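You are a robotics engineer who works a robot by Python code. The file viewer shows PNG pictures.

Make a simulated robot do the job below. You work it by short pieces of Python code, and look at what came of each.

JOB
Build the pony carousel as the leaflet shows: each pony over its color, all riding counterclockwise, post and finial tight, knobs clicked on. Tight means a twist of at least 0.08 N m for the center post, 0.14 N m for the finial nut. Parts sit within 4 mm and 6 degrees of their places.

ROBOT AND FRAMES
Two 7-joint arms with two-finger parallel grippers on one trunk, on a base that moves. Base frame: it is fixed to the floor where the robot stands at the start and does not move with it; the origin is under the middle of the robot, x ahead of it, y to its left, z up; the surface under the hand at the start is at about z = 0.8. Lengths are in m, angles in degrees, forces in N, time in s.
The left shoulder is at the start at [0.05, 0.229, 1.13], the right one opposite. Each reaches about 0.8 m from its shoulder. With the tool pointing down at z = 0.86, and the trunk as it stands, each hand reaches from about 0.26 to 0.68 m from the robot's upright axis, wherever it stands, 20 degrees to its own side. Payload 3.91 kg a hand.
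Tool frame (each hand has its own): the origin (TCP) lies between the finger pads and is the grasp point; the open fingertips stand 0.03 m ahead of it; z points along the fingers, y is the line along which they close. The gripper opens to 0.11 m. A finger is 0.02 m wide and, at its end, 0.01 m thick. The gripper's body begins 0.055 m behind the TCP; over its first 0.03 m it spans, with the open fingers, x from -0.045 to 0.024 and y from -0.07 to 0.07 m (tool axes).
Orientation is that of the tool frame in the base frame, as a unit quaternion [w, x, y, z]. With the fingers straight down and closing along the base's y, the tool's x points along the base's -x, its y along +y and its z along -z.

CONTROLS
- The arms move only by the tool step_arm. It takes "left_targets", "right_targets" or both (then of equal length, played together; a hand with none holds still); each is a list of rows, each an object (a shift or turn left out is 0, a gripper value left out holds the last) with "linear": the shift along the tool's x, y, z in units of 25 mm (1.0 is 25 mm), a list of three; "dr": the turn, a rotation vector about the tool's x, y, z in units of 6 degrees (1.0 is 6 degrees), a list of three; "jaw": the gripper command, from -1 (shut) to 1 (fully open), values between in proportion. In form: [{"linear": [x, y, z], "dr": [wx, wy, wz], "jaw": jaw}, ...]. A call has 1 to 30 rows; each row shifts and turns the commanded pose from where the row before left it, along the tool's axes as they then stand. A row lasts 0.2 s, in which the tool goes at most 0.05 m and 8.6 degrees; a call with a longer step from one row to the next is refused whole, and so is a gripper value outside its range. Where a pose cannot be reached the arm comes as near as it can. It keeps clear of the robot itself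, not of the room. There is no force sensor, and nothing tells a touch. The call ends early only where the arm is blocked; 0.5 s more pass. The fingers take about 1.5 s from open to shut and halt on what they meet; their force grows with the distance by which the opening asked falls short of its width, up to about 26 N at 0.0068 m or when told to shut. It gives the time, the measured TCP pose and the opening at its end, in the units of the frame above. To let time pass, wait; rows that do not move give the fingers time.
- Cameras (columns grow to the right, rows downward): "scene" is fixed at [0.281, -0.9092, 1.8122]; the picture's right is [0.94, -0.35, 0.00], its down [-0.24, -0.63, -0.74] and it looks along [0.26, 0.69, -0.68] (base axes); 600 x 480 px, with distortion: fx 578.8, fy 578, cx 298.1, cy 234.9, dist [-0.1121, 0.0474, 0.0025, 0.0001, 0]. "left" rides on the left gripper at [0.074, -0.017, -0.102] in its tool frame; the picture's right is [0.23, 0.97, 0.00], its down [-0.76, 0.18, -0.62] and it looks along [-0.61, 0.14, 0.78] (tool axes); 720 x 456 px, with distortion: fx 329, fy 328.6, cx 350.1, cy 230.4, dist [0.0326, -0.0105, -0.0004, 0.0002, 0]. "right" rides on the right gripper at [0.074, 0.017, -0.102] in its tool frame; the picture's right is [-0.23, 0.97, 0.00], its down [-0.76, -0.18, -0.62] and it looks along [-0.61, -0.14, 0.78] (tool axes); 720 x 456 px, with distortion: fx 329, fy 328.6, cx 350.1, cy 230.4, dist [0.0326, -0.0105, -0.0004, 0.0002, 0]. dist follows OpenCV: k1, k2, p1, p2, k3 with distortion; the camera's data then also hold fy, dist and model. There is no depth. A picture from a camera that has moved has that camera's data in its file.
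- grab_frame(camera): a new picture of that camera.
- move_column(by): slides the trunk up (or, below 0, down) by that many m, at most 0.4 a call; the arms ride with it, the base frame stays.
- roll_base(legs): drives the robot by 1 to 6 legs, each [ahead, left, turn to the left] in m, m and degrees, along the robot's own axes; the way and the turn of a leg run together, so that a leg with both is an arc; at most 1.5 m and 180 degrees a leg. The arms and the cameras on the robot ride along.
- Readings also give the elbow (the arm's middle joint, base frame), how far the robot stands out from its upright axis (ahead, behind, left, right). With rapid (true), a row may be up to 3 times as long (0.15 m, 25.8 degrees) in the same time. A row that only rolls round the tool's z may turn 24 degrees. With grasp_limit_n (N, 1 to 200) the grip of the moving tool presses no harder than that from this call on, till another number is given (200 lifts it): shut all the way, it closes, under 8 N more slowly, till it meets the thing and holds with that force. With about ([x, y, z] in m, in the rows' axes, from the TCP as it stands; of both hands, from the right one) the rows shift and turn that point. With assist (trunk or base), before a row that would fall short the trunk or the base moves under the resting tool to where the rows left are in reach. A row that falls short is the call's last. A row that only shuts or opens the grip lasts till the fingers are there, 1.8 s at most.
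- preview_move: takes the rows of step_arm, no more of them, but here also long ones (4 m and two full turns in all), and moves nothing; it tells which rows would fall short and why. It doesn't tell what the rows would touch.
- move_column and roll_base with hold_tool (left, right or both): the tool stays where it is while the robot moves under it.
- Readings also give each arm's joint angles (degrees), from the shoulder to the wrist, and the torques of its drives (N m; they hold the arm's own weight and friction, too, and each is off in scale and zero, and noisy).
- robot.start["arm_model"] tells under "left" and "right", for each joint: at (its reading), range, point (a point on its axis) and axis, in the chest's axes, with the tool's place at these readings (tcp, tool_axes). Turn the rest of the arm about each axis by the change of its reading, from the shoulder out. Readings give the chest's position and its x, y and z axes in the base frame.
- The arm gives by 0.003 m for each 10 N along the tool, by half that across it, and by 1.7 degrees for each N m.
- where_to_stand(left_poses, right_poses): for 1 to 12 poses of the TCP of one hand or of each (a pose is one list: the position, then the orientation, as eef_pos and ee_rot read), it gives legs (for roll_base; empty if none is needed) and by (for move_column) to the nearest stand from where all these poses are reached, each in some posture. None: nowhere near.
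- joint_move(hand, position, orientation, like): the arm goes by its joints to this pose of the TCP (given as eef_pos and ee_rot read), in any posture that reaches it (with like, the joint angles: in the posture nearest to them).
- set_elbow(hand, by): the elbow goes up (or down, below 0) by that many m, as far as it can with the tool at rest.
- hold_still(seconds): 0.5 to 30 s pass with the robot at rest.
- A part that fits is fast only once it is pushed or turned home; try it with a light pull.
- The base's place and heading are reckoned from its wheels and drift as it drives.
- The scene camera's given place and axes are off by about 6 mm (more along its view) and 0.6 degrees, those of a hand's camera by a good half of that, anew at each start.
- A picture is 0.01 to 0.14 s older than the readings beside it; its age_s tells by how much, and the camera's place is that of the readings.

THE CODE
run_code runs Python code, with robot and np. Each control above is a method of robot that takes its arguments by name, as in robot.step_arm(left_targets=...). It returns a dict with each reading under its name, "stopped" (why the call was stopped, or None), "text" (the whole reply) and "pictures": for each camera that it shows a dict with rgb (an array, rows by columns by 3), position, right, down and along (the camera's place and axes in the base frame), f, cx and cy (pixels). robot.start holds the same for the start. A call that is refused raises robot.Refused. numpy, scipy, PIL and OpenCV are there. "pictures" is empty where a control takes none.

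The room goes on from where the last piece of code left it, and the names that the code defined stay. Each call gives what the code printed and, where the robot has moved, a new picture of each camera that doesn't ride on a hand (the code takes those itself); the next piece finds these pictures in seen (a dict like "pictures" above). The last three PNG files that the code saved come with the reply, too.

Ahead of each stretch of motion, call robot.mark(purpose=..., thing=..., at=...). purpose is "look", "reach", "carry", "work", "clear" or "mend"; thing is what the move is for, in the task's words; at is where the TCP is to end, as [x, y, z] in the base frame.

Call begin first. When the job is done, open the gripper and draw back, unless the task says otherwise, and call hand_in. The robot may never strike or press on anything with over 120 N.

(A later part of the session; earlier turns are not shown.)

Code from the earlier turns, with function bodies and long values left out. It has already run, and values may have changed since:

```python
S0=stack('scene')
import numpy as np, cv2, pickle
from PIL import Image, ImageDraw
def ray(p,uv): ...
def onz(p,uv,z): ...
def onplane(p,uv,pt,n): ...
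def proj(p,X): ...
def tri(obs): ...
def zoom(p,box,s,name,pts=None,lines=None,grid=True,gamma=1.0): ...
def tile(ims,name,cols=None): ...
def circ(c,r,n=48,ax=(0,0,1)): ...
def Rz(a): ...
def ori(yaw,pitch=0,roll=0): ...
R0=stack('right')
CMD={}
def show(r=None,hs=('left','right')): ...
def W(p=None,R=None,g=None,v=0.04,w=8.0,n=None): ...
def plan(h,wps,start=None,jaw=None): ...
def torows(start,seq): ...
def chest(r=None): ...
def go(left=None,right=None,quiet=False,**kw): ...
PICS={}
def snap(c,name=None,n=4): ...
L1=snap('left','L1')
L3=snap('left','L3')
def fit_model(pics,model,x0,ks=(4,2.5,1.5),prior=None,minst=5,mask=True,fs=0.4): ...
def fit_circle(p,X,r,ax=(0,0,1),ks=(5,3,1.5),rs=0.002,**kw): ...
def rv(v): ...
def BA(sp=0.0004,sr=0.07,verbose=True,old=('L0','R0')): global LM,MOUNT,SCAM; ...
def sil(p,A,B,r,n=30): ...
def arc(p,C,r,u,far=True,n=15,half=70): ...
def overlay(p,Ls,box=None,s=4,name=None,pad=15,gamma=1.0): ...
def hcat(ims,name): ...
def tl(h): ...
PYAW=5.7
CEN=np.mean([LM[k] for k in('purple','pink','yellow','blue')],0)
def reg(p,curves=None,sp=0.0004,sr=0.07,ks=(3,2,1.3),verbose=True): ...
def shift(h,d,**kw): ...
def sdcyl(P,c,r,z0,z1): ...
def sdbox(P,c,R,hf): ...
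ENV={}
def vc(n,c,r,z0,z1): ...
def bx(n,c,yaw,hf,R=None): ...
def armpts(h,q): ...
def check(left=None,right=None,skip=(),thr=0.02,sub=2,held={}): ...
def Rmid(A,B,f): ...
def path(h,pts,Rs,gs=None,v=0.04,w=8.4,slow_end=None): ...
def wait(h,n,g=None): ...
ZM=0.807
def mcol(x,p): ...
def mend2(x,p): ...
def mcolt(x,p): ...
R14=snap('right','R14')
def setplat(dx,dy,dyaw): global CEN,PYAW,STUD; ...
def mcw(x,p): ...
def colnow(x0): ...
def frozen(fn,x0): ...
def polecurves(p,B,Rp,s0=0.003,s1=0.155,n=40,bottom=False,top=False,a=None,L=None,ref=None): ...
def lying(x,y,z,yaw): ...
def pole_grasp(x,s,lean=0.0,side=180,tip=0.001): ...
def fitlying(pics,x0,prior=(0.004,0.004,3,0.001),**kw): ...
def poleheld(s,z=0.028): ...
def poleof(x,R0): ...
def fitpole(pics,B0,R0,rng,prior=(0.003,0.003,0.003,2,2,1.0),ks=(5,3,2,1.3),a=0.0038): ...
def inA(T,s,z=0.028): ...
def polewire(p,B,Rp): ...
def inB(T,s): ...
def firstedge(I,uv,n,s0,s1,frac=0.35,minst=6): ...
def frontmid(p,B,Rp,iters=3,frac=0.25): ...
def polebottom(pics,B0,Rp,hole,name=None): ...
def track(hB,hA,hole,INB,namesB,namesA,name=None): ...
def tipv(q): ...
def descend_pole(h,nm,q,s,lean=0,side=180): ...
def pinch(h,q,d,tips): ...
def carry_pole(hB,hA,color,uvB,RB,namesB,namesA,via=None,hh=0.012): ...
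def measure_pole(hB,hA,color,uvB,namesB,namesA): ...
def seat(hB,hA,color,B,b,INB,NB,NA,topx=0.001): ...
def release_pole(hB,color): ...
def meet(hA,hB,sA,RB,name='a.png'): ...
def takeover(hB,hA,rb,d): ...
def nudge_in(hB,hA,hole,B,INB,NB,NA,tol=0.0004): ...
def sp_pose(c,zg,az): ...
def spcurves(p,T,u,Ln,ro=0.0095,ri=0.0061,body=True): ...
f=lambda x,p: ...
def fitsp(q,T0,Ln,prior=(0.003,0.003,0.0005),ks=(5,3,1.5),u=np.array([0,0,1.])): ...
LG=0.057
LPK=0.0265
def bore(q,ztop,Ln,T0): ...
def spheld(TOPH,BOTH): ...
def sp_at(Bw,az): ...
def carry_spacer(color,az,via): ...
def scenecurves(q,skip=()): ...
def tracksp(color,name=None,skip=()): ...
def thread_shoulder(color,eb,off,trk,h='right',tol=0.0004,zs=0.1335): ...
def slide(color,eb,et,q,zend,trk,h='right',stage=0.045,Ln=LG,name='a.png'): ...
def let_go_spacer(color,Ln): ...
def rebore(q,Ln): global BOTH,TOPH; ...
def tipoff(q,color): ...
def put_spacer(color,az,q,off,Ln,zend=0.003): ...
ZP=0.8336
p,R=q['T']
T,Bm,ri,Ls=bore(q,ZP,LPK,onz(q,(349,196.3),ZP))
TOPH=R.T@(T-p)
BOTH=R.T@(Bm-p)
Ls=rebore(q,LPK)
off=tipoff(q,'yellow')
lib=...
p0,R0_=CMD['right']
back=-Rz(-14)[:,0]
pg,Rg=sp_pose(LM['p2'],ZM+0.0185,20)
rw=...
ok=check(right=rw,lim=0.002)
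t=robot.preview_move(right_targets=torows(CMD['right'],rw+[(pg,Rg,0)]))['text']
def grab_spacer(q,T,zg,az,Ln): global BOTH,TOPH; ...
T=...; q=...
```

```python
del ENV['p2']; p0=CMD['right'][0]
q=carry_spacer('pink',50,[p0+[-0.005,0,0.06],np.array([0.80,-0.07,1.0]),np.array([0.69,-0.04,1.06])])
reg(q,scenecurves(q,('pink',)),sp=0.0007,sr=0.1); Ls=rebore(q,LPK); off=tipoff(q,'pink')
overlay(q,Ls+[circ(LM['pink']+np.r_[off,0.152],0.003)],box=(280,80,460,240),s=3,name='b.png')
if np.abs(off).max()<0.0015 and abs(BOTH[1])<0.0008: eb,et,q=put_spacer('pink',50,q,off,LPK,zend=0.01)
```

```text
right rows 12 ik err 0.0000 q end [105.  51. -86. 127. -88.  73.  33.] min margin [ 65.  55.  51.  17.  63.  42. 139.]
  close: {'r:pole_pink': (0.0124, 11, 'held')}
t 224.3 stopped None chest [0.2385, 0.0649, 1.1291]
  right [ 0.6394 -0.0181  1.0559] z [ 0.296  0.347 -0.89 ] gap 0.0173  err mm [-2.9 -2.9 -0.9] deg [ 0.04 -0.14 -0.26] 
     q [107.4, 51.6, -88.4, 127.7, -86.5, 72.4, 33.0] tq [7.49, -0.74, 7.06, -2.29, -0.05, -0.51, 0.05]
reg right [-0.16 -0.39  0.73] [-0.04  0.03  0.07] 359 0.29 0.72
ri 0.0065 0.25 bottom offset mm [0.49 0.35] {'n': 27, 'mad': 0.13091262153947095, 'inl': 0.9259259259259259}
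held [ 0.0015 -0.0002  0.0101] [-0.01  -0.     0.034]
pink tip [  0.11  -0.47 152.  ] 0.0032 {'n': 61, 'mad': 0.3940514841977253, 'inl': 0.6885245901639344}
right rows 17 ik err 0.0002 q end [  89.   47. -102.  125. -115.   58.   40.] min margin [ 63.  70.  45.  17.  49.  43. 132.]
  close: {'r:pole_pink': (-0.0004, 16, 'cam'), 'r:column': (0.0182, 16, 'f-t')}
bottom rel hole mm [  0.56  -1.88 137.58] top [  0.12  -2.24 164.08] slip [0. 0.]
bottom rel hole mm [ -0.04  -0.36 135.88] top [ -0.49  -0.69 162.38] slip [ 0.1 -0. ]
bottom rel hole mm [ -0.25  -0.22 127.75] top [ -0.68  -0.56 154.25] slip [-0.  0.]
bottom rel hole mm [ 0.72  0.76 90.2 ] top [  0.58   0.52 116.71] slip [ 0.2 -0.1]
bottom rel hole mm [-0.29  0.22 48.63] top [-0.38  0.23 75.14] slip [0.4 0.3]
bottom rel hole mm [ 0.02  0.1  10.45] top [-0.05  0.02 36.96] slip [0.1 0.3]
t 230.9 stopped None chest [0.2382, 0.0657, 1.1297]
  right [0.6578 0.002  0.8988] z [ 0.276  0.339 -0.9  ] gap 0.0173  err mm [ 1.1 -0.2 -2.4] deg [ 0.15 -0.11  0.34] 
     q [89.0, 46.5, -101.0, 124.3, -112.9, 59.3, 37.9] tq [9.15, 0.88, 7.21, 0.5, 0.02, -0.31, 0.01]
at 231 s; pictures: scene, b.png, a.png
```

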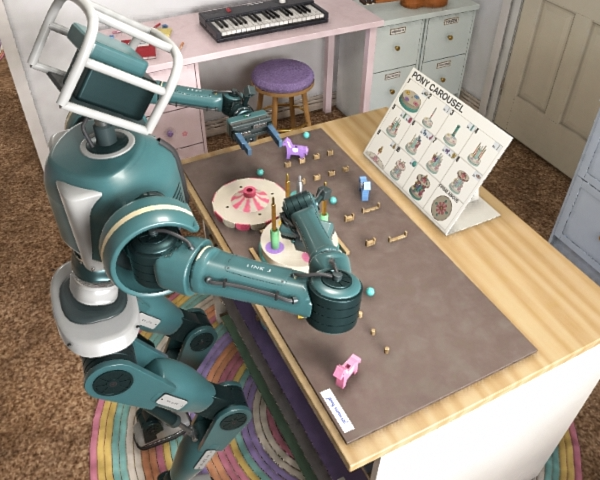

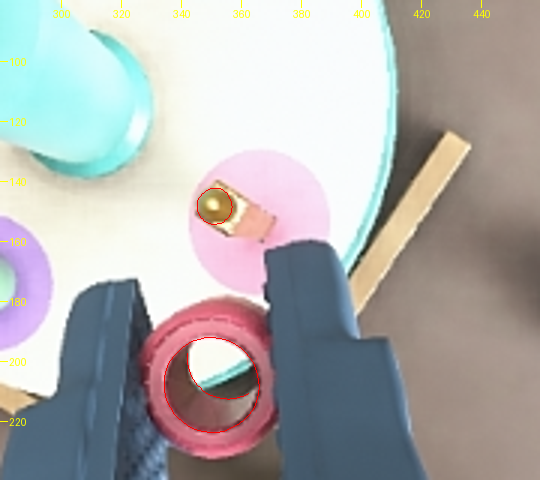

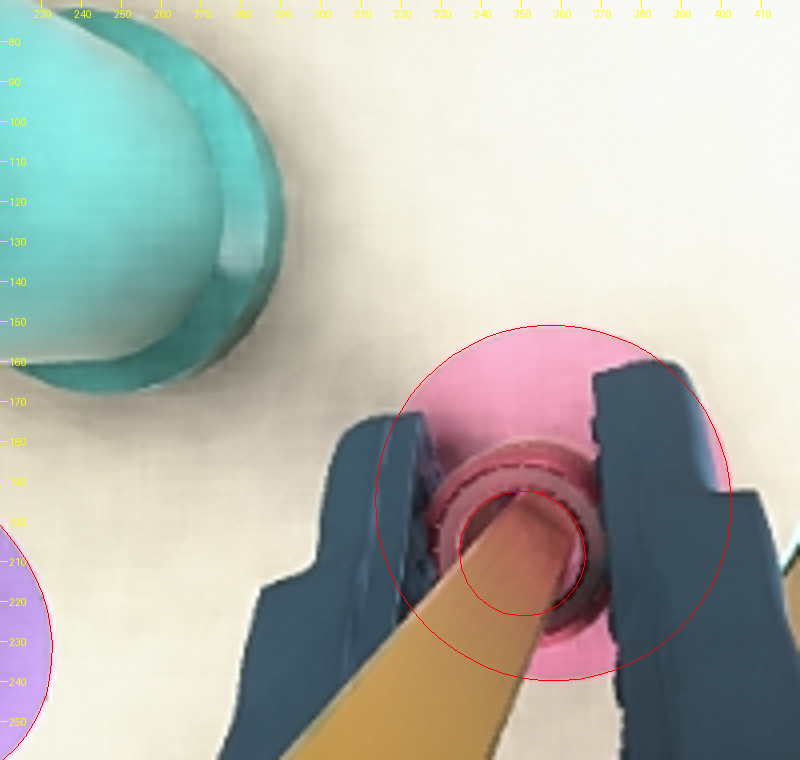

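```python
let_go_spacer('pink',LPK)
def zc(p,X,hw,s,**k):
    u=proj(p,np.array(X)); return zoom(p,(u[0]-hw,u[1]-hw,u[0]+hw,u[1]+hw),s,None,**k)
Y=(0.595,-0.097,0.84); Pk=(0.617,-0.31,0.84); Bl=(0.905,0.21,0.84); Pu=(0.795,0.47,0.84)
tile([zc(R0,Y,45,6),zc(PICS['L16'] if False else PICS['L7'],Y,45,6),zc(PICS['R21'],Y,45,6),zc(PICS['L5'],Pk,36,7.5),zc(L3,Bl,45,6),zc(R14,Bl,36,7.5)],'a.png',3)
tile([zc(L1,Pu,40,7),zc(R14,Pu,28,10),zc(PICS['L7'],Pk,35,8)],'b.png',3)
```

```text
at 232 s; pictures: scene, a.png, b.png
```

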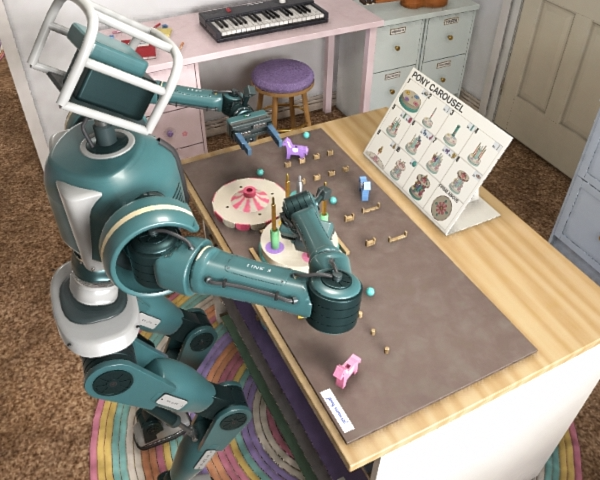

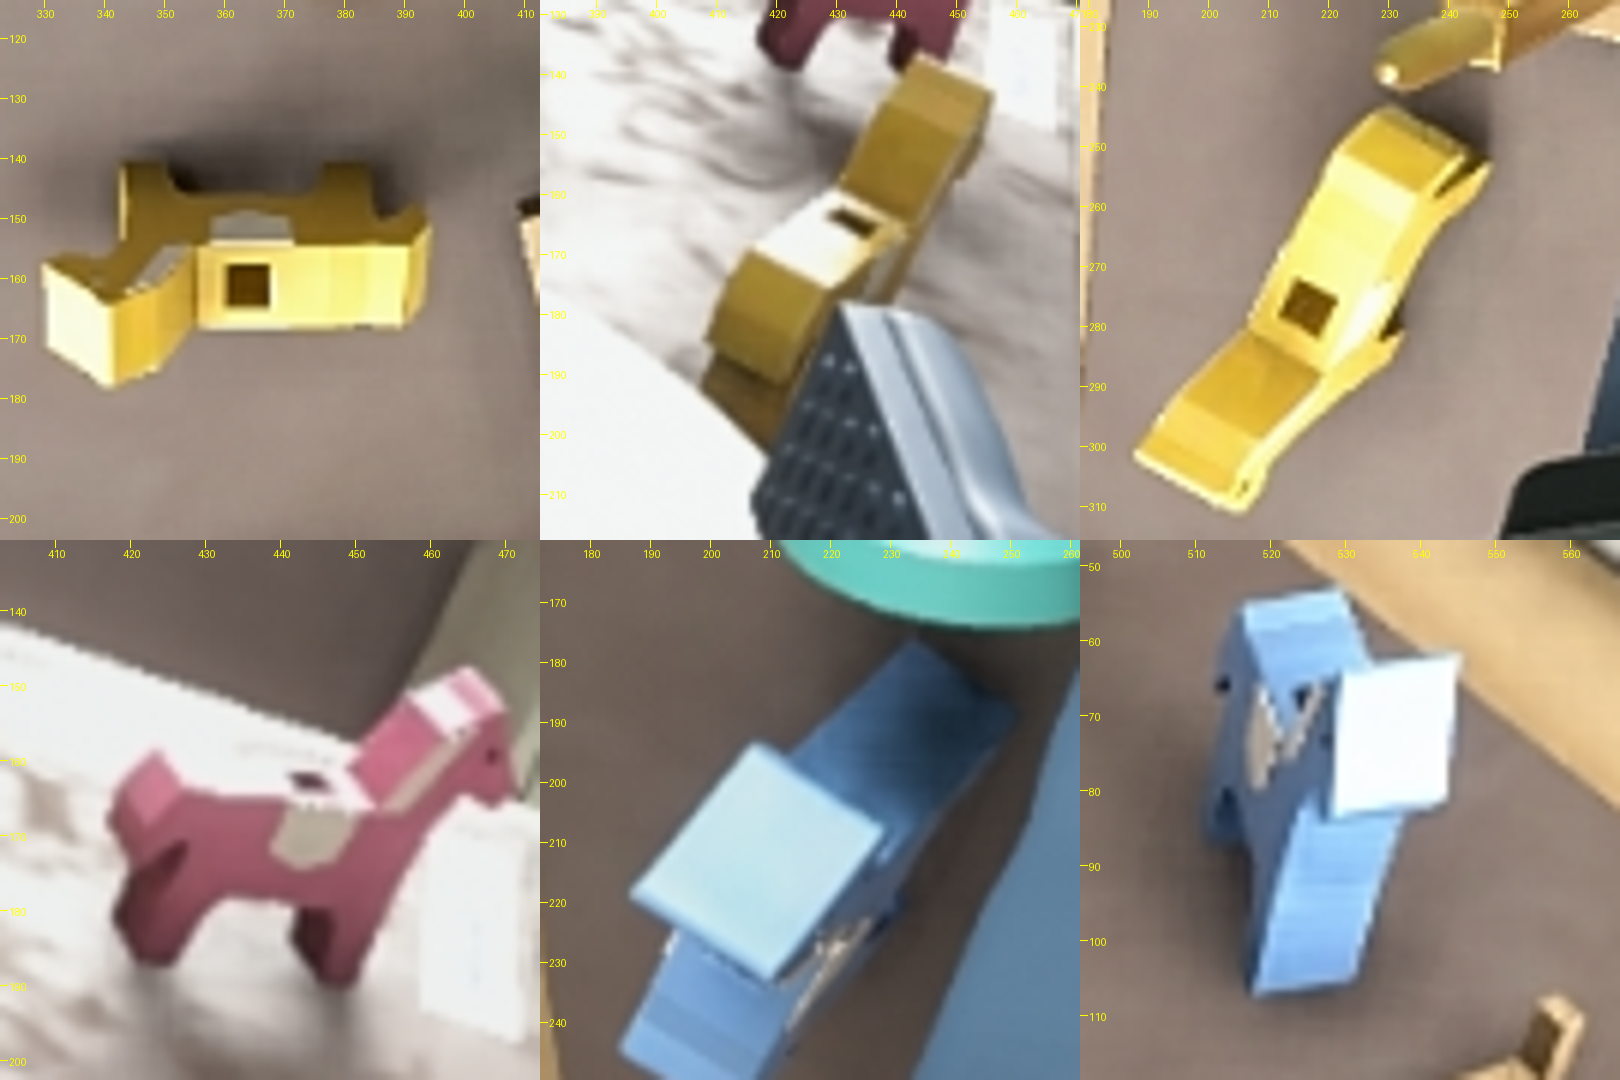

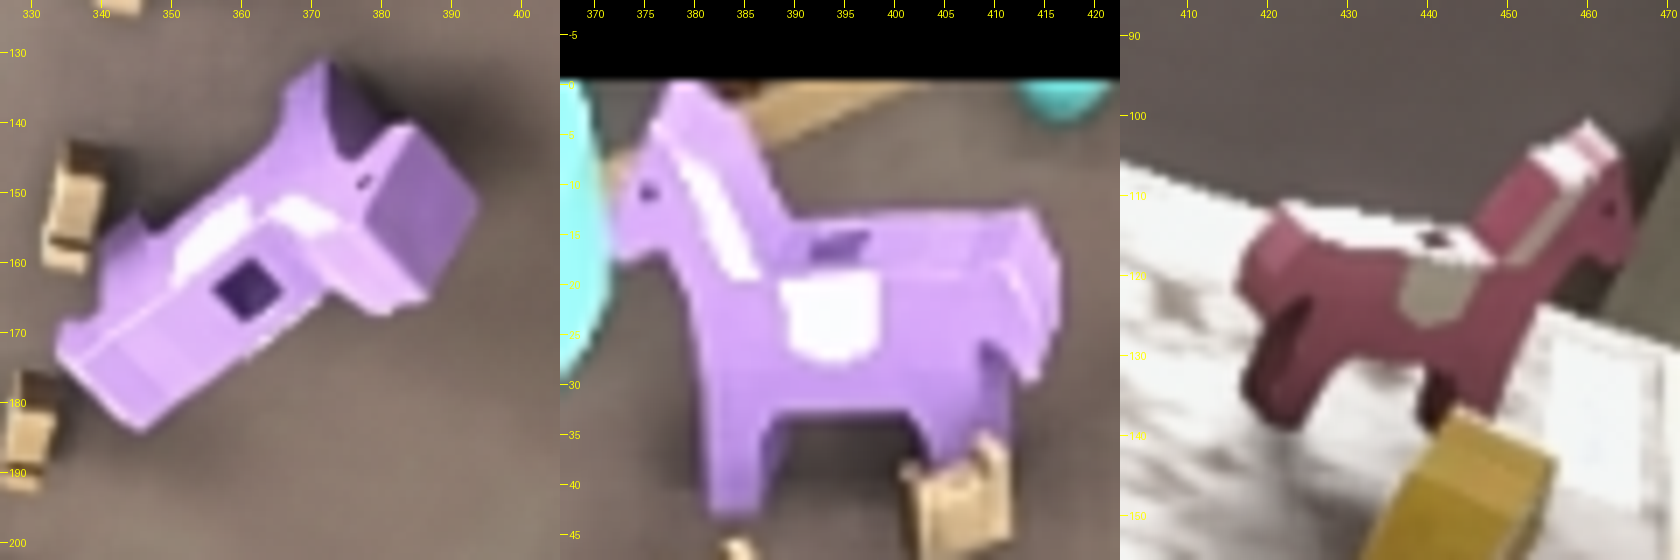

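```python
L5=PICS['L5']; L7=PICS['L7']; R21=PICS['R21']
hy,e=tri([(R0,(364,161.3)),(R21,(216.7,277)),(L7,(432.3,164.7))]); print('yellow',hy,e)
hp,e=tri([(L5,(443.6,162.6)),(L7,(440.6,115.6)),(S0,(347.9,365.9))]); print('pink',hp,e)
hu,e=tri([(L1,(360.9,163.8)),(R14,(394.5,16.2))]); print('purple',hu,e)
ZB=hy[2]
def hd(p,a,b,z): v=onz(p,b,z)-onz(p,a,z); return np.degrees(np.arctan2(v[1],v[0]))
print('yellow heading',hd(R0,(385,168),(356,168.3),ZB),hd(R21,(219.5,256),(207,280),ZB),'width',np.linalg.norm(onz(R0,(364,154.5),ZB)-onz(R0,(364,168.3),ZB)),'hole',np.linalg.norm(onz(R0,(360.3,161.3),ZB)-onz(R0,(367.7,161.3),ZB)))
print('purple heading',hd(L1,(349,181),(371,165),ZB))
print('pink feet',onz(L5,(423.5,187.5),ZM),onz(L5,(448,190.5),ZM),hd(L5,(423.5,187.5),(448,190.5),ZM),hd(L5,(432,165),(452,166.5),ZB))
print('blue feet',onz(L3,(233.7,176.3),ZM),onz(L3,(251.5,188.3),ZM),onz(R14,(517.5,107.3),ZM),onz(R14,(531.5,105),ZM))
for a,b in (((207.5,193.5),(528.5,83.5)),((228.7,207.5),(528.5,83.5)),((207.5,193.5),(543.5,81.5)),((186.5,218.3),(545,62)),((210,233),(529,64.5))): print(tri([(L3,a),(R14,b)]))
def sideview(p,hole,yaw,half,side,res=0.0002):
    u=Rz(yaw)[:,0]; n=Rz(yaw)[:,1]*side; ss=np.arange(-0.05,0.05,res); zs=np.arange(0.885,0.80,-res); Sg,Zg=np.meshgrid(ss,zs)
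    X=np.r_[hole[:2],0]+n*half+Sg[...,None]*u+Zg[...,None]*[0,0,1]; uv=proj(p,X.reshape(-1,3)).reshape(*Sg.shape,2).astype(np.float32)
    im=Image.fromarray(cv2.remap(p['rgb'],uv[...,0],uv[...,1],cv2.INTER_CUBIC)); d=ImageDraw.Draw(im)
    for s in range(-40,50,10): x=(s/1e3+0.05)/res; d.line([x,0,x,im.height],fill=(0,255,255) if s==0 else (90,90,90)); d.text((x+2,2),str(s),fill=(255,0,0))
    for z in range(0,80,10): y=(0.885-ZM-z/1e3)/res; d.line([0,y,im.width,y],fill=(90,90,90)); d.text((2,y-10),str(z),fill=(255,0,0))
    return im
yp=hd(L5,(423.5,187.5),(448,190.5),ZM); yu=hd(L1,(349,181),(371,165),ZB)
sd=lambda p,h,y: np.sign((p['position']-h)@Rz(y)[:,1])
hcat([sideview(L5,hp,yp,0.0083,sd(L5,hp,yp)),sideview(R14,hu,yu,0.0083,sd(R14,hu,yu)),sideview(L7,hp,yp,0.0083,sd(L7,hp,yp))],'a.png')
```

```text
yellow [ 0.592  -0.1022  0.8506] [array([ 0.1, -0.2]), array([-0.1,  0.1]), array([-0.1, -0. ])]
pink [ 0.6142 -0.3079  0.8501] [array([ 0.1, -0.2]), array([-0.3, -0. ]), array([-0.2,  0.1])]
purple [0.7927 0.4631 0.85  ] [array([ 0.1, -0.4]), array([ 0.2, -0.2])]
yellow heading -102.61189733653165 -104.36173268658887 width 0.01821644388473446 hole 0.008943789958962655
purple heading 147.33409983764093
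pink feet [ 0.6266 -0.2905  0.807 ] [ 0.5889 -0.3134  0.807 ] -148.7417268340572 -141.45574880660263
blue feet [0.9086 0.2018 0.807 ] [0.8919 0.2065 0.807 ] [0.8927 0.2062 0.807 ] [0.9105 0.2018 0.807 ]
(array([0.9267, 0.2343, 0.8103]), [array([1.6, 6.4]), array([3.2, 2.4])])
(array([0.8875, 0.1908, 0.8582]), [array([ 0. , -0.3]), array([-0.1, -0.1])])
(array([0.9035, 0.1855, 0.8585]), [array([-0.1, -0.6]), array([-0.2, -0.2])])
(array([0.9082, 0.1993, 0.875 ]), [array([ 0. , -0.2]), array([-0.1, -0.1])])
(array([0.8912, 0.2047, 0.8747]), [array([ 0. , -0.1]), array([-0., -0.])])
at 232 s; pictures: a.png
```

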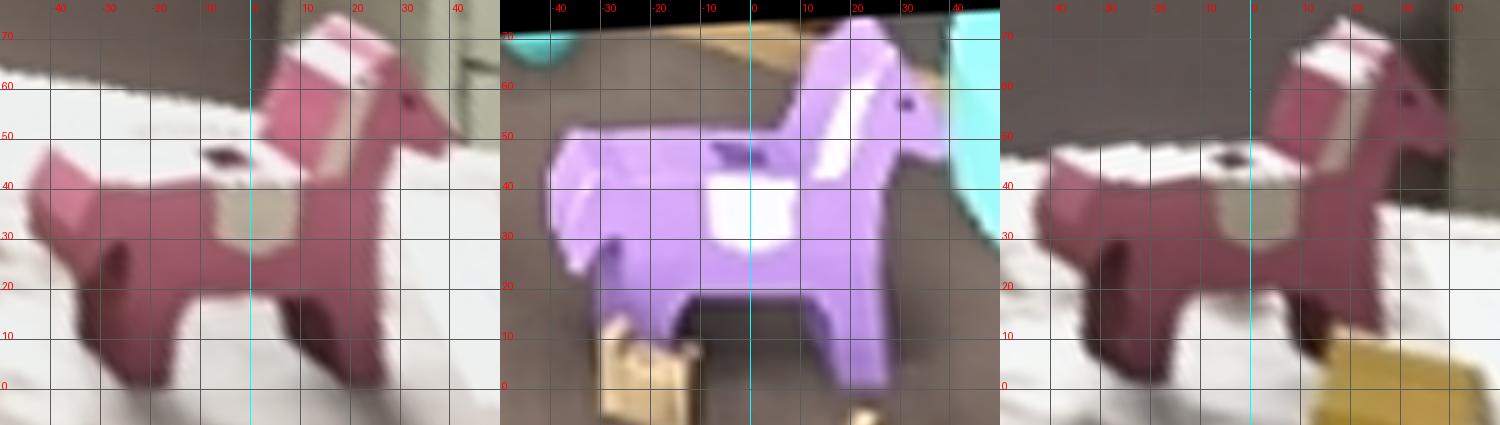

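```python
pon=r'''
PZ=0.0432
def pony_curves(p,O,Rp,hh=0.00448,sides=True):
    t=np.linspace(-.75,.75,9)[:,None]; X,Y,Z=np.eye(3); c=Z*PZ; out=[c+hh*(X+Y*t),c+hh*(-X+Y*t),c+hh*(Y+X*t),c+hh*(-Y+X*t)]
    if sides:
        s=np.linspace(-0.028,-0.008,14)[:,None]; out+=[c-Z*0.0006+X*s+Y*0.009,c-Z*0.0006+X*s-Y*0.009]
    return [O+L@Rp.T for L in out]
PROF=np.array([(27,0),(26,38),(29,48),(38,46),(41,51),(27,68),(19,62),(10,43),(-30,43),(-37,33),(-34,23),(-28,29),(-27,0),(-17,0),(-13,19),(13,19),(17,0),(27,0)])/1e3
def pony_wire(O,Rp): return [O+np.c_[PROF[:,0],np.full(len(PROF),y),PROF[:,1]]@Rp.T for y in (-0.009,0.009)]
def pony_pts():
    P=np.concatenate([np.linspace(a,b,4) for a,b in zip(PROF[:-1],PROF[1:])]); return np.concatenate([np.c_[P[:,0],np.full(len(P),y),P[:,1]] for y in (-0.009,0.009)])
def fitpony(q,O,yaw,ks=(7,4,2.5,1.5),prior=(0.004,0.004,5)):
    f=lambda x,p:pony_curves(p,np.array([x[0],x[1],O[2]]),Rz(x[2]))
    x,info=fit_model([q],f,[O[0],O[1],yaw],ks=ks,prior=list(prior)); return np.array([x[0],x[1],O[2]]),x[2],info
PTILT=8
def pony_grasp(O,yaw):
    R=ori(yaw,-PTILT); return O+Rz(yaw)@np.array([0.027,0,0.047])-R[:,2]*0.03,R
def show_pony(q,O,Rp,name,extra=[],s=4):
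    u=proj(q,O+Rp[:,2]*PZ); overlay(q,pony_curves(q,O,Rp)+pony_wire(O,Rp)+extra,box=(u[0]-70,u[1]-85,u[0]+70,u[1]+95),s=s,name=name)
'''
open('pon.py','w').write(pon); exec(pon)
PONY={'pink':(np.r_[hp[:2],ZM],-146.),'yellow':(np.r_[hy[:2],ZM],-103.5),'purple':(np.r_[hu[:2],ZM],147.3),'blue':(np.array([0.907,0.228,ZM]),-106.)}
for k,(O,y) in PONY.items(): bx(k+'pony',O+[0,0,0.034]+Rz(y)[:,0]*0.002,y,(0.039,0.009,0.034))
pg,Rg=pony_grasp(*PONY['pink']); p0,R0_=CMD['right']; back=-Rz(50)[:,0]
rw=path('right',[p0+back*0.035+[0,0,0.03],(0.62,-0.12,0.975),(0.595,-0.26,0.975),pg+[0,0,0.05]],[(1,R0_),(0.95,Rg)],[(0.3,0.042)])
ok=check(right=rw,lim=0.002); t=robot.preview_move(right_targets=torows(CMD['right'],rw+[(pg,Rg,0)]))['text']; print(ok,t)
if ok and 'every row' in t:
    robot.mark(purpose='reach',thing='pink pony',at=pg.tolist())
    go(right=rw)
    q=snap('right','R25'); O,yaw,info=fitpony(q,*PONY['pink']); print(O,yaw,info); show_pony(q,O,Rz(yaw),'a.png')
```

```text
right rows 10 ik err 0.0000 q end [ 100.  100. -101.  125.  -91.   82.   -5.] min margin [ 66.  47.  46.   9.  54.  30. 135.]
  close: {'r:pole_pink': (0.0049, 0, 'cam'), 'r:sp_pink': (0.0085, 0, 'f+t')}
True every row is in reach
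t 234.2 stopped None chest [0.2388, 0.0661, 1.1284]
  right [ 0.5869 -0.3257  0.9333] z [ 0.11   0.077 -0.991] gap 0.0424  err mm [-1.4 -0.3 -0.4] deg [-0.02  0.32 -0.06] 
     q [97.6, 100.1, -98.1, 124.7, -90.6, 82.6, -4.9] tq [1.85, -1.44, 6.91, -0.33, 0.1, -0.15, 0.08]
[ 0.6142 -0.3067  0.807 ] -148.00900969562701 {'n': 64, 'mad': 0.3211541757035422, 'inl': 0.734375}
at 234 s; pictures: scene, a.png
```

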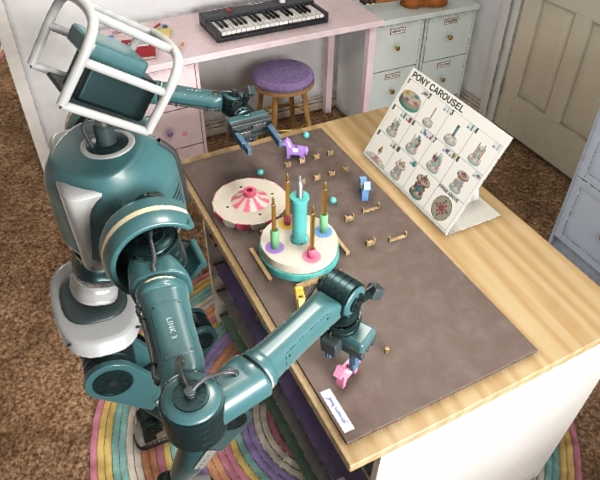

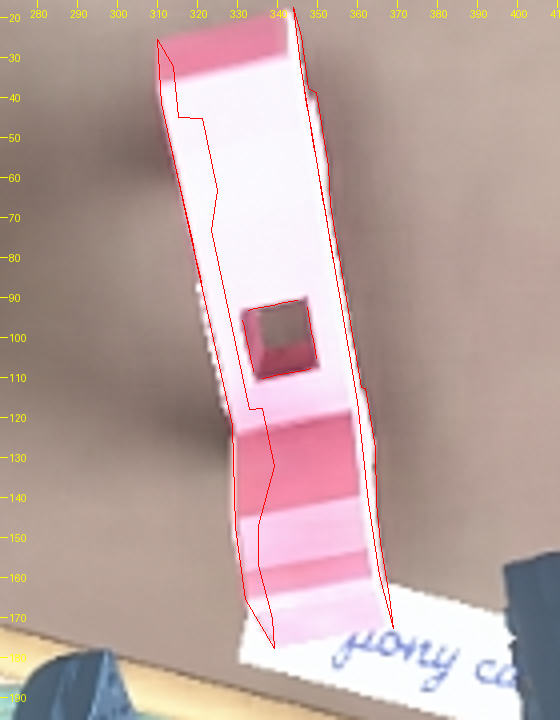

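```python
pon+=r'''
def hole_curves(p,O,Rp,hh=0.00448):
    """top rim of the hole, the two bottom edges seen through it, and the back's side edges"""
    out=pony_curves(p,O,Rp); c=Rp.T@(p['position']-O); sx=-np.sign(c[0]); sy=-np.sign(c[1]); X,Y,Z=np.eye(3); t=np.linspace(0,1,7)[:,None]; b=Z*0.019
    out+=[O+(b+hh*sx*X+sy*Y*hh*(0.7-1.0*t))@Rp.T,O+(b+hh*sy*Y+sx*X*hh*(0.7-0.7*t))@Rp.T]
    return out
def inhand_pony(q,O,Rp,ks=(3,2,1.3)):
    """refine the held pony: shift in its plane, yaw, and both tilts (about the hole's top)"""
    c=O+Rp[:,2]*PZ
    def mk(x):
        R=Rp@rv(np.radians(x[2:5])); return c+Rp@np.array([x[0],x[1],0])-R[:,2]*PZ,R
    x,info=fit_model([q],lambda x,p:hole_curves(p,*mk(x)),np.zeros(5),ks=ks,prior=[0.003,0.003,1,1,2],minst=3); print('in-hand fit',(x[:2]*1e3).round(2),x[2:].round(2),info); return mk(x)
def grab_pony(h,q,O,yaw):
    global PH
    CMD[h]=q['T']; pg,Rg=pony_grasp(O,yaw)
    go(**{h:[W(pg+[0,0,0.02],Rg,g=0.036,v=0.02),W(pg,Rg,v=0.01)]},quiet=True)
    q=snap(h); O,yaw,info=fitpony(q,O,yaw); p,R=q['T']; d=R.T@(pony_grasp(O,yaw)[0]-p); print(O,yaw,info,'d',d); assert info['inl']>0.55 and np.abs(d).max()<0.006
    CMD[h]=q['T']; go(**{h:[W(p+R@(d*[0.7,0.8,0.7]),pony_grasp(O,yaw)[1],g=0.024)]},quiet=True); r=go(**{h:[W(g=0.0)]},quiet=True); print('gap',r[h+'_finger_gap'])
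    q=snap(h); p,R=q['T']; CMD[h]=q['T']; y2=np.degrees(np.arctan2(R[1,1],R[0,1]))-90; hp_=O+Rz(yaw)[:,0]*0.027; O=O-R[:,1]*[1,1,0]*((O+[0,0,PZ]-p)@R[:,1])
    O,yaw,info=fitpony(q,O,y2,ks=(5,3,1.5),prior=(0.003,0.003,1)); O,Rp=inhand_pony(q,O,Rz(yaw)); PH=(R.T@(O-p),R.T@Rp); print('held',PH[0],'axes',PH[1].T.round(3).tolist())
    u=proj(q,O+Rp[:,2]*PZ); overlay(q,hole_curves(q,O,Rp),box=(u[0]-50,u[1]-60,u[0]+50,u[1]+80),s=5,name='a.png'); return q
'''
open('pon.py','w').write(pon); exec(pon)
q=grab_pony('right',q,O,yaw)
```

```text
[ 0.6135 -0.3076  0.807 ] -148.0309425997609 {'n': 64, 'mad': 0.35973768400440653, 'inl': 0.765625} d [0.0006 0.001  0.0006]
gap 0.0167
in-hand fit [ 0.05 -0.01] [-0.98 -0.46 -0.06] {'n': 78, 'mad': 0.3043799669240248, 'inl': 0.8076923076923077}
held [ 0.0208 -0.0007  0.0805] axes [[-0.989, -0.002, -0.146], [-0.006, 1.0, 0.021], [0.145, 0.022, -0.989]]
at 237 s; pictures: scene, a.png
```

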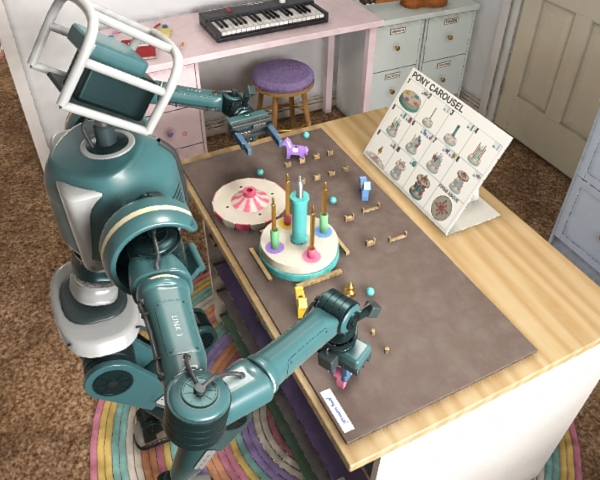

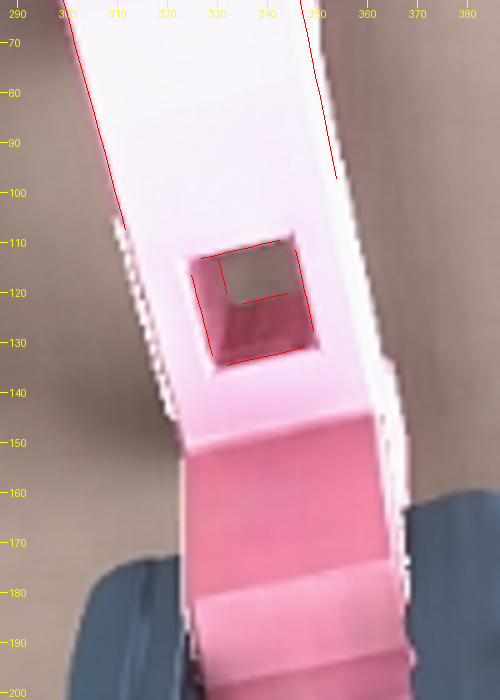

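```python
pon+=r'''
HEAD={'pink':0,'blue':90,'yellow':180,'purple':270}
def square_hold():
    """the pads keep the pony's sides parallel to them"""
    global PH
    O,A=PH; c=O+A[:,2]*PZ; c[1]*=0.6; x=A[:,0]*[1,0,1]; x/=np.linalg.norm(x); Y=np.array([0,1.,0]); A=np.array([x,Y,np.cross(x,Y)]).T; PH=(c-A[:,2]*PZ,A)
def pony_at(color,belly):
    Rp=Rz(PYAW+HEAD[color]); R=Rp@PH[1].T; return np.array(belly)-Rp[:,2]*0.019-R@PH[0],R
def ponyheld(): return PH[0]+pony_pts()@PH[1].T
def trackpony_(h):
    def f(color,name=None):
        q=snap(h); reg(q,scenecurves(q,(color,)),sp=0.0007,sr=0.1,verbose=False); p,R=q['T']; hole=LM[color]; O=p+R@PH[0]; Rp=R@PH[1]
        b=O+Rp[:,2]*0.019; t=O+Rp[:,2]*PZ
        try: O2,y2,info=fitpony(q,O,np.degrees(np.arctan2(Rp[1,0],Rp[0,0])),ks=(3,1.5)); sl=((O2-t)[:2]*1e3).round(1)
        except Exception: sl=None
        print('belly rel hole mm',((b-hole)*1e3).round(2),'top',((t-hole)*1e3).round(2),'yaw',round(np.degrees(np.arctan2(Rp[1,0],Rp[0,0]))%90,1),'slip',sl)
        if name:
            u=proj(q,t); overlay(q,hole_curves(q,O,Rp)+[circ(hole+[0,0,0.152],0.003)],box=(u[0]-50,u[1]-50,u[0]+50,u[1]+60),s=5,name=name)
        return b-hole,t-hole,q
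    return f
def carry_pony(h,color,via,Rvia=[],extra=None):
    hole=LM[color]; out=(hole-CEN)/0.066; pt,Rt=pony_at(color,hole+out*0.024+[0,0,0.157+0.019+0.006])
    w=path(h,via+[pt],[(1,CMD[h][1])]+Rvia+[(0.92,Rt)],v=0.035); ENV.pop(color+'pony',None)
    full=w+plan(h,[W(pony_at(color,hole+[0,0,0.17])[0]),W(pony_at(color,hole+[0,0,(LG if color in('blue','purple') else LPK)+0.004])[0],v=0.03)],start=w[-1][:2])
    print('whole way:'); check(**{h:full},skip=('mat',)); assert check(**{h:w},held={h:ponyheld()},skip=('mat',),lim=0.004)
    rows=torows(CMD[h],full if len(full)<=30 else [full[int(round(i))] for i in np.linspace(0,len(full)-1,30)]); t=robot.preview_move(**{h+'_targets':rows})['text']; assert 'every row' in t,t
    robot.mark(purpose='carry',thing=color+' pony',at=full[-1][0].tolist())
    go(**{h:w},**(extra or {})); q=snap(h); reg(q,scenecurves(q,(color,)),sp=0.0007,sr=0.1); p,R=q['T']
    inhand_pony(q,p+R@PH[0],R@PH[1]); sh=polecurves(q,hole-[0,0,0.0245],Rz(PYAW),0.1,0.155,20,a=0.0037)
    f=lambda x,p:sil(p,hole+[x[0],x[1],0.137],hole+[x[0],x[1],0.15],0.003,8)+[arc(p,hole+[x[0],x[1],0.152],0.003,(0,0,1),True,10)]+[L+[x[0],x[1],0] for L in polecurves(p,hole-[0,0,0.0245],Rz(PYAW),0.135,0.156,12,a=0.0037)]
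    x,info=fit_model([q],f,[0,0],ks=(3,2,1.3),prior=[0.002,0.002]); print('pole top offset mm',x*1e3,info)
    u=proj(q,hole+[0,0,0.14]); hcat([overlay(q,f(x,q),box=(u[0]-25,u[1]-30,u[0]+25,u[1]+30),s=9),overlay(q,hole_curves(q,p+R@PH[0],R@PH[1]),box=(220,0,480,270),s=2)],'b.png')
    return q,x
'''
open('pon.py','w').write(pon); exec(pon)
square_hold(); print(PH); p0=CMD['right'][0]; R0_=CMD['right'][1]
q,off=carry_pony('right','pink',[p0+[0,0,0.05],np.array([0.63,-0.22,1.02]),np.array([0.68,-0.08,1.105])],[(0.55,ori(-70,-8))])
```

```text
(array([0.0208, 0.0001, 0.0805]), array([[-0.9893,  0.    ,  0.1456],
       [-0.    ,  1.    ,  0.    ],
       [-0.1456,  0.    , -0.9893]]))
whole way:
right rows 27 ik err 0.0000 q end [  91.   28.  -90.   93.  -82.   93. -115.] min margin [63. 47. 48. 18. 71.  4. 54.]
  close: {'r:pole_blue': (0.0033, 26, 'rail'), 'r:column': (0.0076, 26, 'rail'), 'r:post': (0.0095, 26, 'rail'), 'r:pole_pink': (0.0101, 26, 'rail')}
right rows 21 ik err 0.0000 q end [ 104.   28.  -82.   88.  -70.  109. -117.] min margin [63. 47. 48. 18. 71.  4. 54.]
  close: {'r:pole_pink': (0.0177, 20, 'held')}
t 241.4 stopped None chest [0.2382, 0.0646, 1.1299]
  right [ 0.6961 -0.0145  1.0921] z [-0.143 -0.014 -0.99 ] gap 0.0167  err mm [ 1.2 -0.  -1.8] deg [-0.08 -0.1  -0.05] 
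     q [111.0, 28.5, -92.2, 87.1, -64.5, 102.9, -119.7] tq [11.3, 0.16, 7.55, -2.69, 0.2, 0.04, -0.02]
reg right [ 1.16 -0.04  0.62] [-0.05  0.06 -0.09] 311 0.28 0.72
in-hand fit [-0.16 -0.4 ] [ 0.28 -0.54  0.3 ] {'n': 78, 'mad': 0.3662441332131411, 'inl': 0.6153846153846154}
pole top offset mm [ 0.006  -0.0854] {'n': 50, 'mad': 0.3373748414372683, 'inl': 0.68}
at 241 s; pictures: scene, b.png
```

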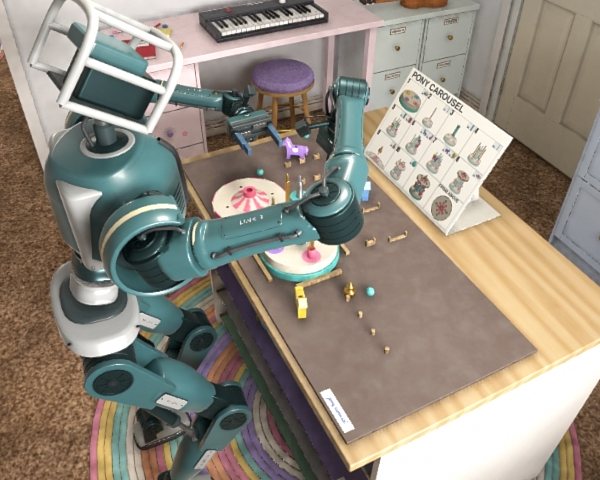

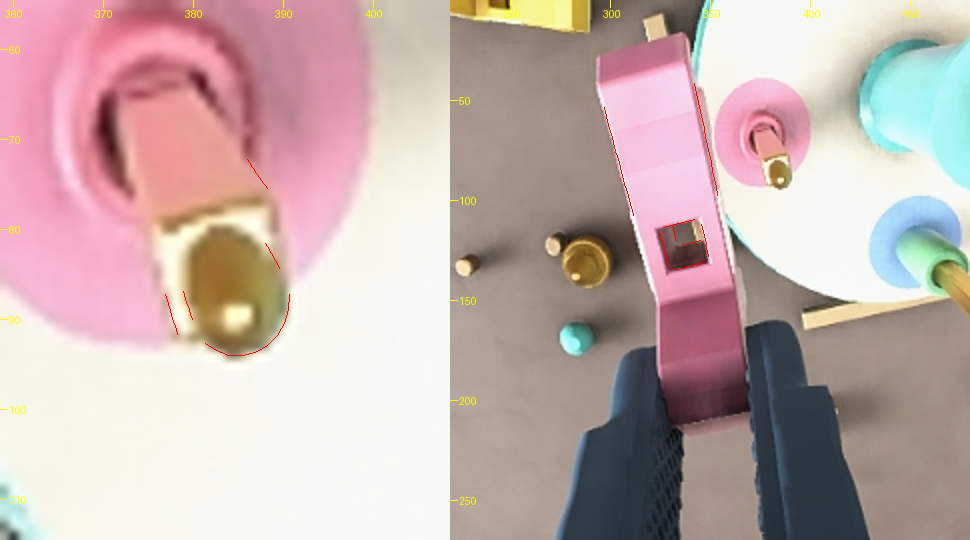

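```python
PH=(PH[0]+[0,-0.0002,0],PH[1]); trk=trackpony_('right')
def over_tip(h,color,q,off):
    CMD[h]=q['T']; pt,Rt=pony_at(color,LM[color]+np.r_[off,0.166])
    go(**{h:[W(pt+[0,0,0.006],Rt,v=0.012),W(pt-[0,0,0.004],v=0.012)]},quiet=True)
    eb,et,q=trackpony_(h)(color); e=eb[:2]-off
    go(**{h:[shift(h,[-e[0]*0.9,-e[1]*0.9,-0.003]),shift(h,[-e[0]*0.9,-e[1]*0.9,0.138-eb[2]],v=0.01)]},quiet=True)
    return trackpony_(h)(color,'a.png')
eb,et,q=over_tip('right','pink',q,off)
```

```text
belly rel hole mm [ -0.64   0.6  164.07] top [ -0.6    0.61 188.27] yaw 5.6 slip [ 0.2 -0.5]
belly rel hole mm [ -1.09  -0.84 138.63] top [ -1.07  -0.81 162.83] yaw 5.5 slip [ 0.1 -0.4]
at 244 s; pictures: scene, a.png
```

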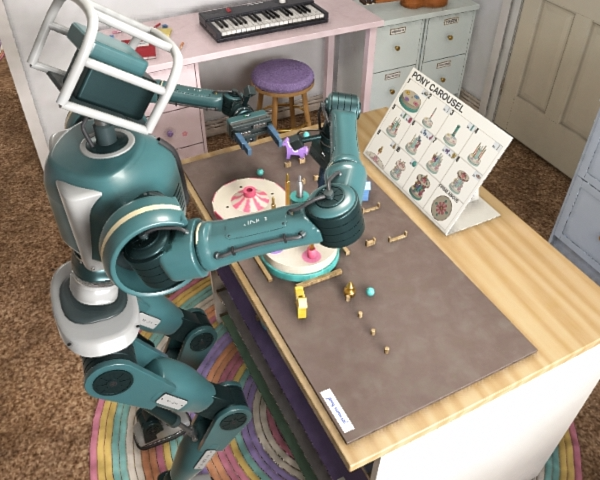

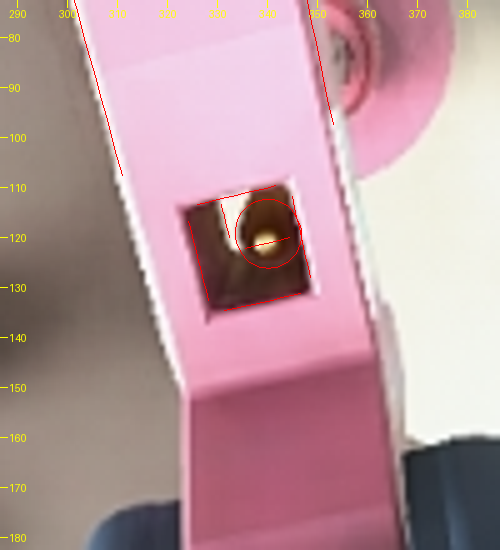

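```python
PH=(PH[0]+[0,-0.0003,0],PH[1]); eb=eb+[0,-0.0003,0]
def slide_pony(h,color,eb,et,zend,stage=0.04):
    trk=trackpony_(h)
    while eb[2]>zend+0.003:
        n=np.ceil((eb[2]-zend)/stage); dz=(eb[2]-zend)/n; m=(eb+et)[:2]/2; z0=eb[2]
        go(**{h:[shift(h,[-m[0]*0.8,-m[1]*0.8,-dz*0.25],v=0.011),shift(h,[-m[0]*0.8,-m[1]*0.8,-dz],v=0.011)]},quiet=True)
        eb,et,q=trk(color,'a.png' if n==1 else None)
        if z0-eb[2]<dz-0.004: print('held up'); break
    show(hs=[h]); return eb,et,q
eb,et,q=thread_shoulder('pink',eb,off,trk,tol=0.00045); show(hs=['right'])
if eb[2]<0.1305: eb,et,q=slide_pony('right','pink',eb,et,LPK+0.005)
```

```text
belly rel hole mm [ -0.23   0.77 135.16] top [ -0.22   0.81 159.36] yaw 5.5 slip [ 0.  -0.1]
belly rel hole mm [  0.75   0.55 135.08] top [  0.76   0.54 159.28] yaw 5.6 slip [-0.  -0.1]
belly rel hole mm [  0.56  -0.2  134.73] top [  0.58  -0.18 158.93] yaw 5.5 slip [-0.  -0.2]
belly rel hole mm [ -0.47  -0.91 127.37] top [ -0.42  -0.89 151.57] yaw 5.5 slip [-0.  -0.2]
t 246.1 stopped None chest [0.2377, 0.0653, 1.1285]
  right [0.6916 0.0094 1.0393] z [-0.145 -0.013 -0.989] gap 0.0167  err mm [-1.9  0.8  0.4] deg [0.07 0.02 0.4 ] 
     q [106.7, 26.3, -95.1, 90.1, -67.6, 96.1, -117.2] tq [11.68, -0.15, 7.52, -2.17, 0.21, 0.07, 0.04]
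belly rel hole mm [ 0.48  0.29 95.7 ] top [  0.51   0.31 119.9 ] yaw 5.5 slip [-0.3  0.2]
belly rel hole mm [ 1.03 -0.02 66.22] top [ 1.09 -0.01 90.42] yaw 5.5 slip [-0.4  0.2]
belly rel hole mm [-1.56 -0.15 28.98] top [-1.58 -0.16 53.18] yaw 5.5 slip [-0.5  0.2]
t 249.6 stopped None chest [0.2376, 0.0652, 1.1286]
  right [0.6913 0.0107 0.9399] z [-0.143 -0.013 -0.99 ] gap 0.0167  err mm [-1.3  1.7 -0.3] deg [ 0.06 -0.1   0.28] 
     q [97.2, 26.9, -99.5, 93.3, -76.4, 87.0, -116.4] tq [12.04, -0.3, 7.72, -1.25, 0.25, 0.01, 0.0]
at 250 s; pictures: scene, a.png
```

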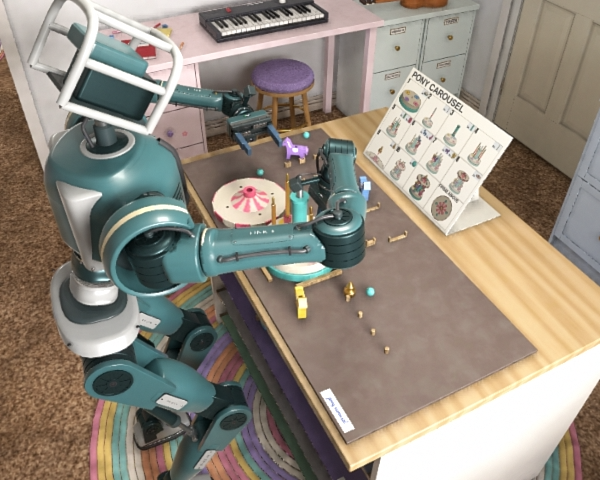

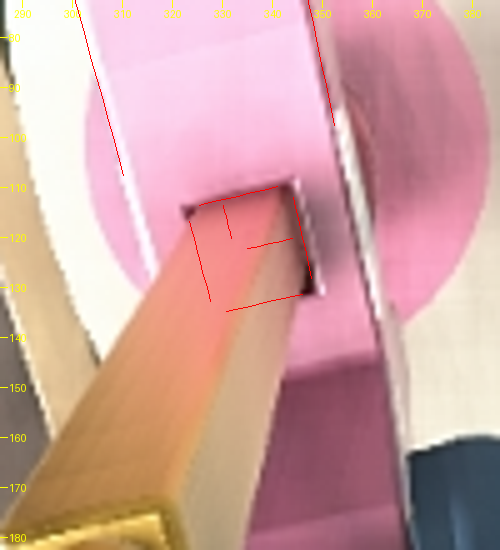

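```python
def let_go_pony(h,color):
    robot.mark(purpose='clear',thing=color+' pony',at=(CMD[h][0]+[0,0,0.07]).tolist())
    go(**{h:[W(g=0.036)]},quiet=True); z=0.854+(LG if color in('blue','purple') else LPK)-0.019; y=PYAW+HEAD[color]
    bx('ride_'+color,np.r_[LM[color][:2],z+0.0215],y,(0.037,0.009,0.0215)); bx('head_'+color,np.r_[(LM[color]+Rz(y)[:,0]*0.025)[:2],z+0.055],y,(0.016,0.009,0.013)); tl(h)
let_go_pony('right','pink')
p0,R0_=CMD['right']; pg,Rg=pony_grasp(*PONY['yellow'])
rw=path('right',[p0+[0.004,0,0.045],(0.69,-0.07,1.0),(0.60,-0.135,0.965)],[(1,R0_),(1.0,Rg)],[(0.3,0.042)])
assert check(right=rw,lim=0.002); go(right=rw)
pgb,Rgb=pony_grasp(*PONY['blue']); wb=pgb-Rgb[:,2]*0.19; c,C=chest()
for a,t in ((0.03,0),(0.035,-2.5),(0.03,-4),(0.04,-2)):
    C2=C@Rz(t); c2=c+C@[a,0,0]; print(a,t,'blue',np.linalg.norm(wb-(c2+C2@[0.05,0.229,0])).round(3),'yellow',np.linalg.norm(pg-Rg[:,2]*0.19-(c2+C2@[0.05,-0.229,0])).round(3))
S2=snap('scene','S2')
for y in (-0.05,-0.08): print('right knee front',onplane(S2,(250,415),(0,y,0),(0,1,0)))
zoom(S2,(130,300,370,480),4,'a.png',gamma=0.7)
```

```text
right rows 15 ik err 0.0000 q end [ 110.   67. -107.  131.  -82.   78.  -10.] min margin [60. 50. 40. 13. 82. 24. 55.]
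  close: {'r:pole_blue': (0.0033, 0, 'rail'), 'r:post': (0.0088, 0, 'rail'), 'r:head_pink': (0.0088, 0, 'f-t'), 'r:pole_pink': (0.0106, 0, 'rail'), 'r:column': (0.0149, 0, 'f+')}
t 253.9 stopped None chest [0.2374, 0.0657, 1.1278]
  right [ 0.6016 -0.1336  0.9639] z [ 0.032  0.14  -0.99 ] gap 0.0421  err mm [ 1.6  1.4 -1.1] deg [ 0.25  0.03 -0.09] 
     q [110.9, 66.9, -108.0, 130.7, -81.5, 77.8, -10.1] tq [6.47, -2.21, 7.1, -1.74, 0.17, -0.12, -0.03]
0.03 0 blue 0.607 yellow 0.25
0.035 -2.5 blue 0.592 yellow 0.255
0.03 -4 blue 0.591 yellow 0.266
0.04 -2 blue 0.59 yellow 0.248
right knee front [ 0.4618 -0.05    0.343 ]
right knee front [ 0.4554 -0.08    0.3947]
at 254 s; pictures: scene, a.png
```

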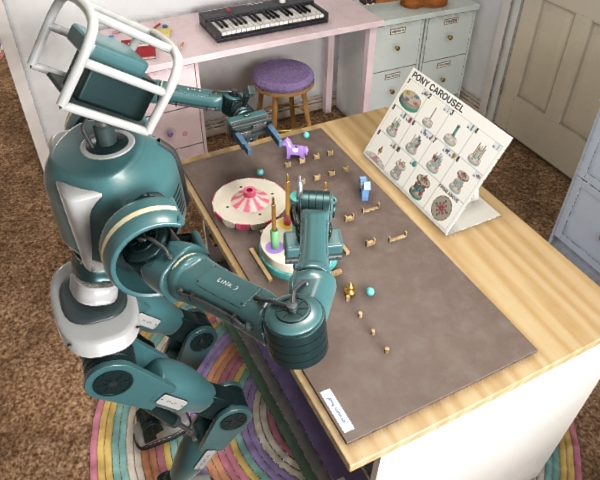

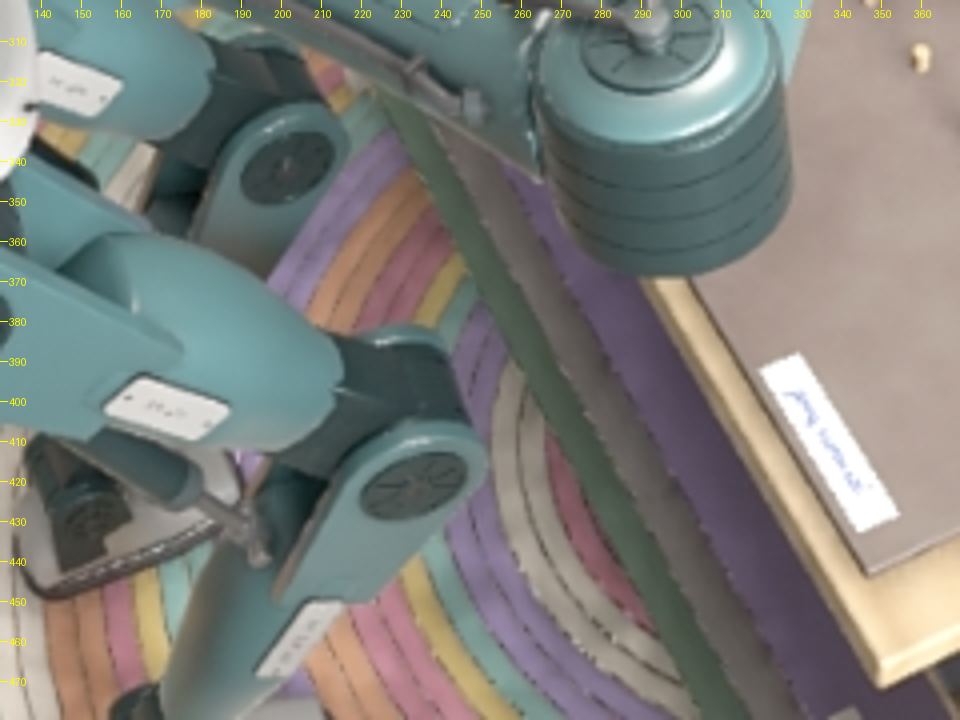

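```python
hcat([zoom(R0,(200,0,480,130),4,None,gamma=0.6),zoom(S0,(330,440,400,480),8,None,gamma=0.6)],'a.png')
def plane_of(p,a,b): n=np.cross(ray(p,a),ray(p,b)); return p['position'],n/np.linalg.norm(n)
def edge3(pa,la,pb,lb):
    o,n=plane_of(pb,*lb); return [onplane(pa,u,o,n).round(3) for u in la]
print('green',edge3(S0,[(260,393),(300,474)],R0,[(256,78),(440,3)]))
for q in (R0,): 
    for nm,uv in (('green end',(252,78)),('grey end',(243,93)),('purple end',(230,107))):
        print(nm,[onz(q,uv,z).round(3).tolist() for z in (0.2,0.35,0.5)])
```

```text
green [array([0.54 , 0.124, 0.157]), array([ 0.586, -0.126,  0.028])]
green end [[0.588, -0.405, 0.2], [0.562, -0.356, 0.35], [0.536, -0.308, 0.5]]
grey end [[0.62, -0.447, 0.2], [0.589, -0.393, 0.35], [0.558, -0.338, 0.5]]
purple end [[0.649, -0.502, 0.2], [0.614, -0.44, 0.35], [0.579, -0.377, 0.5]]
at 254 s; pictures: a.png
```

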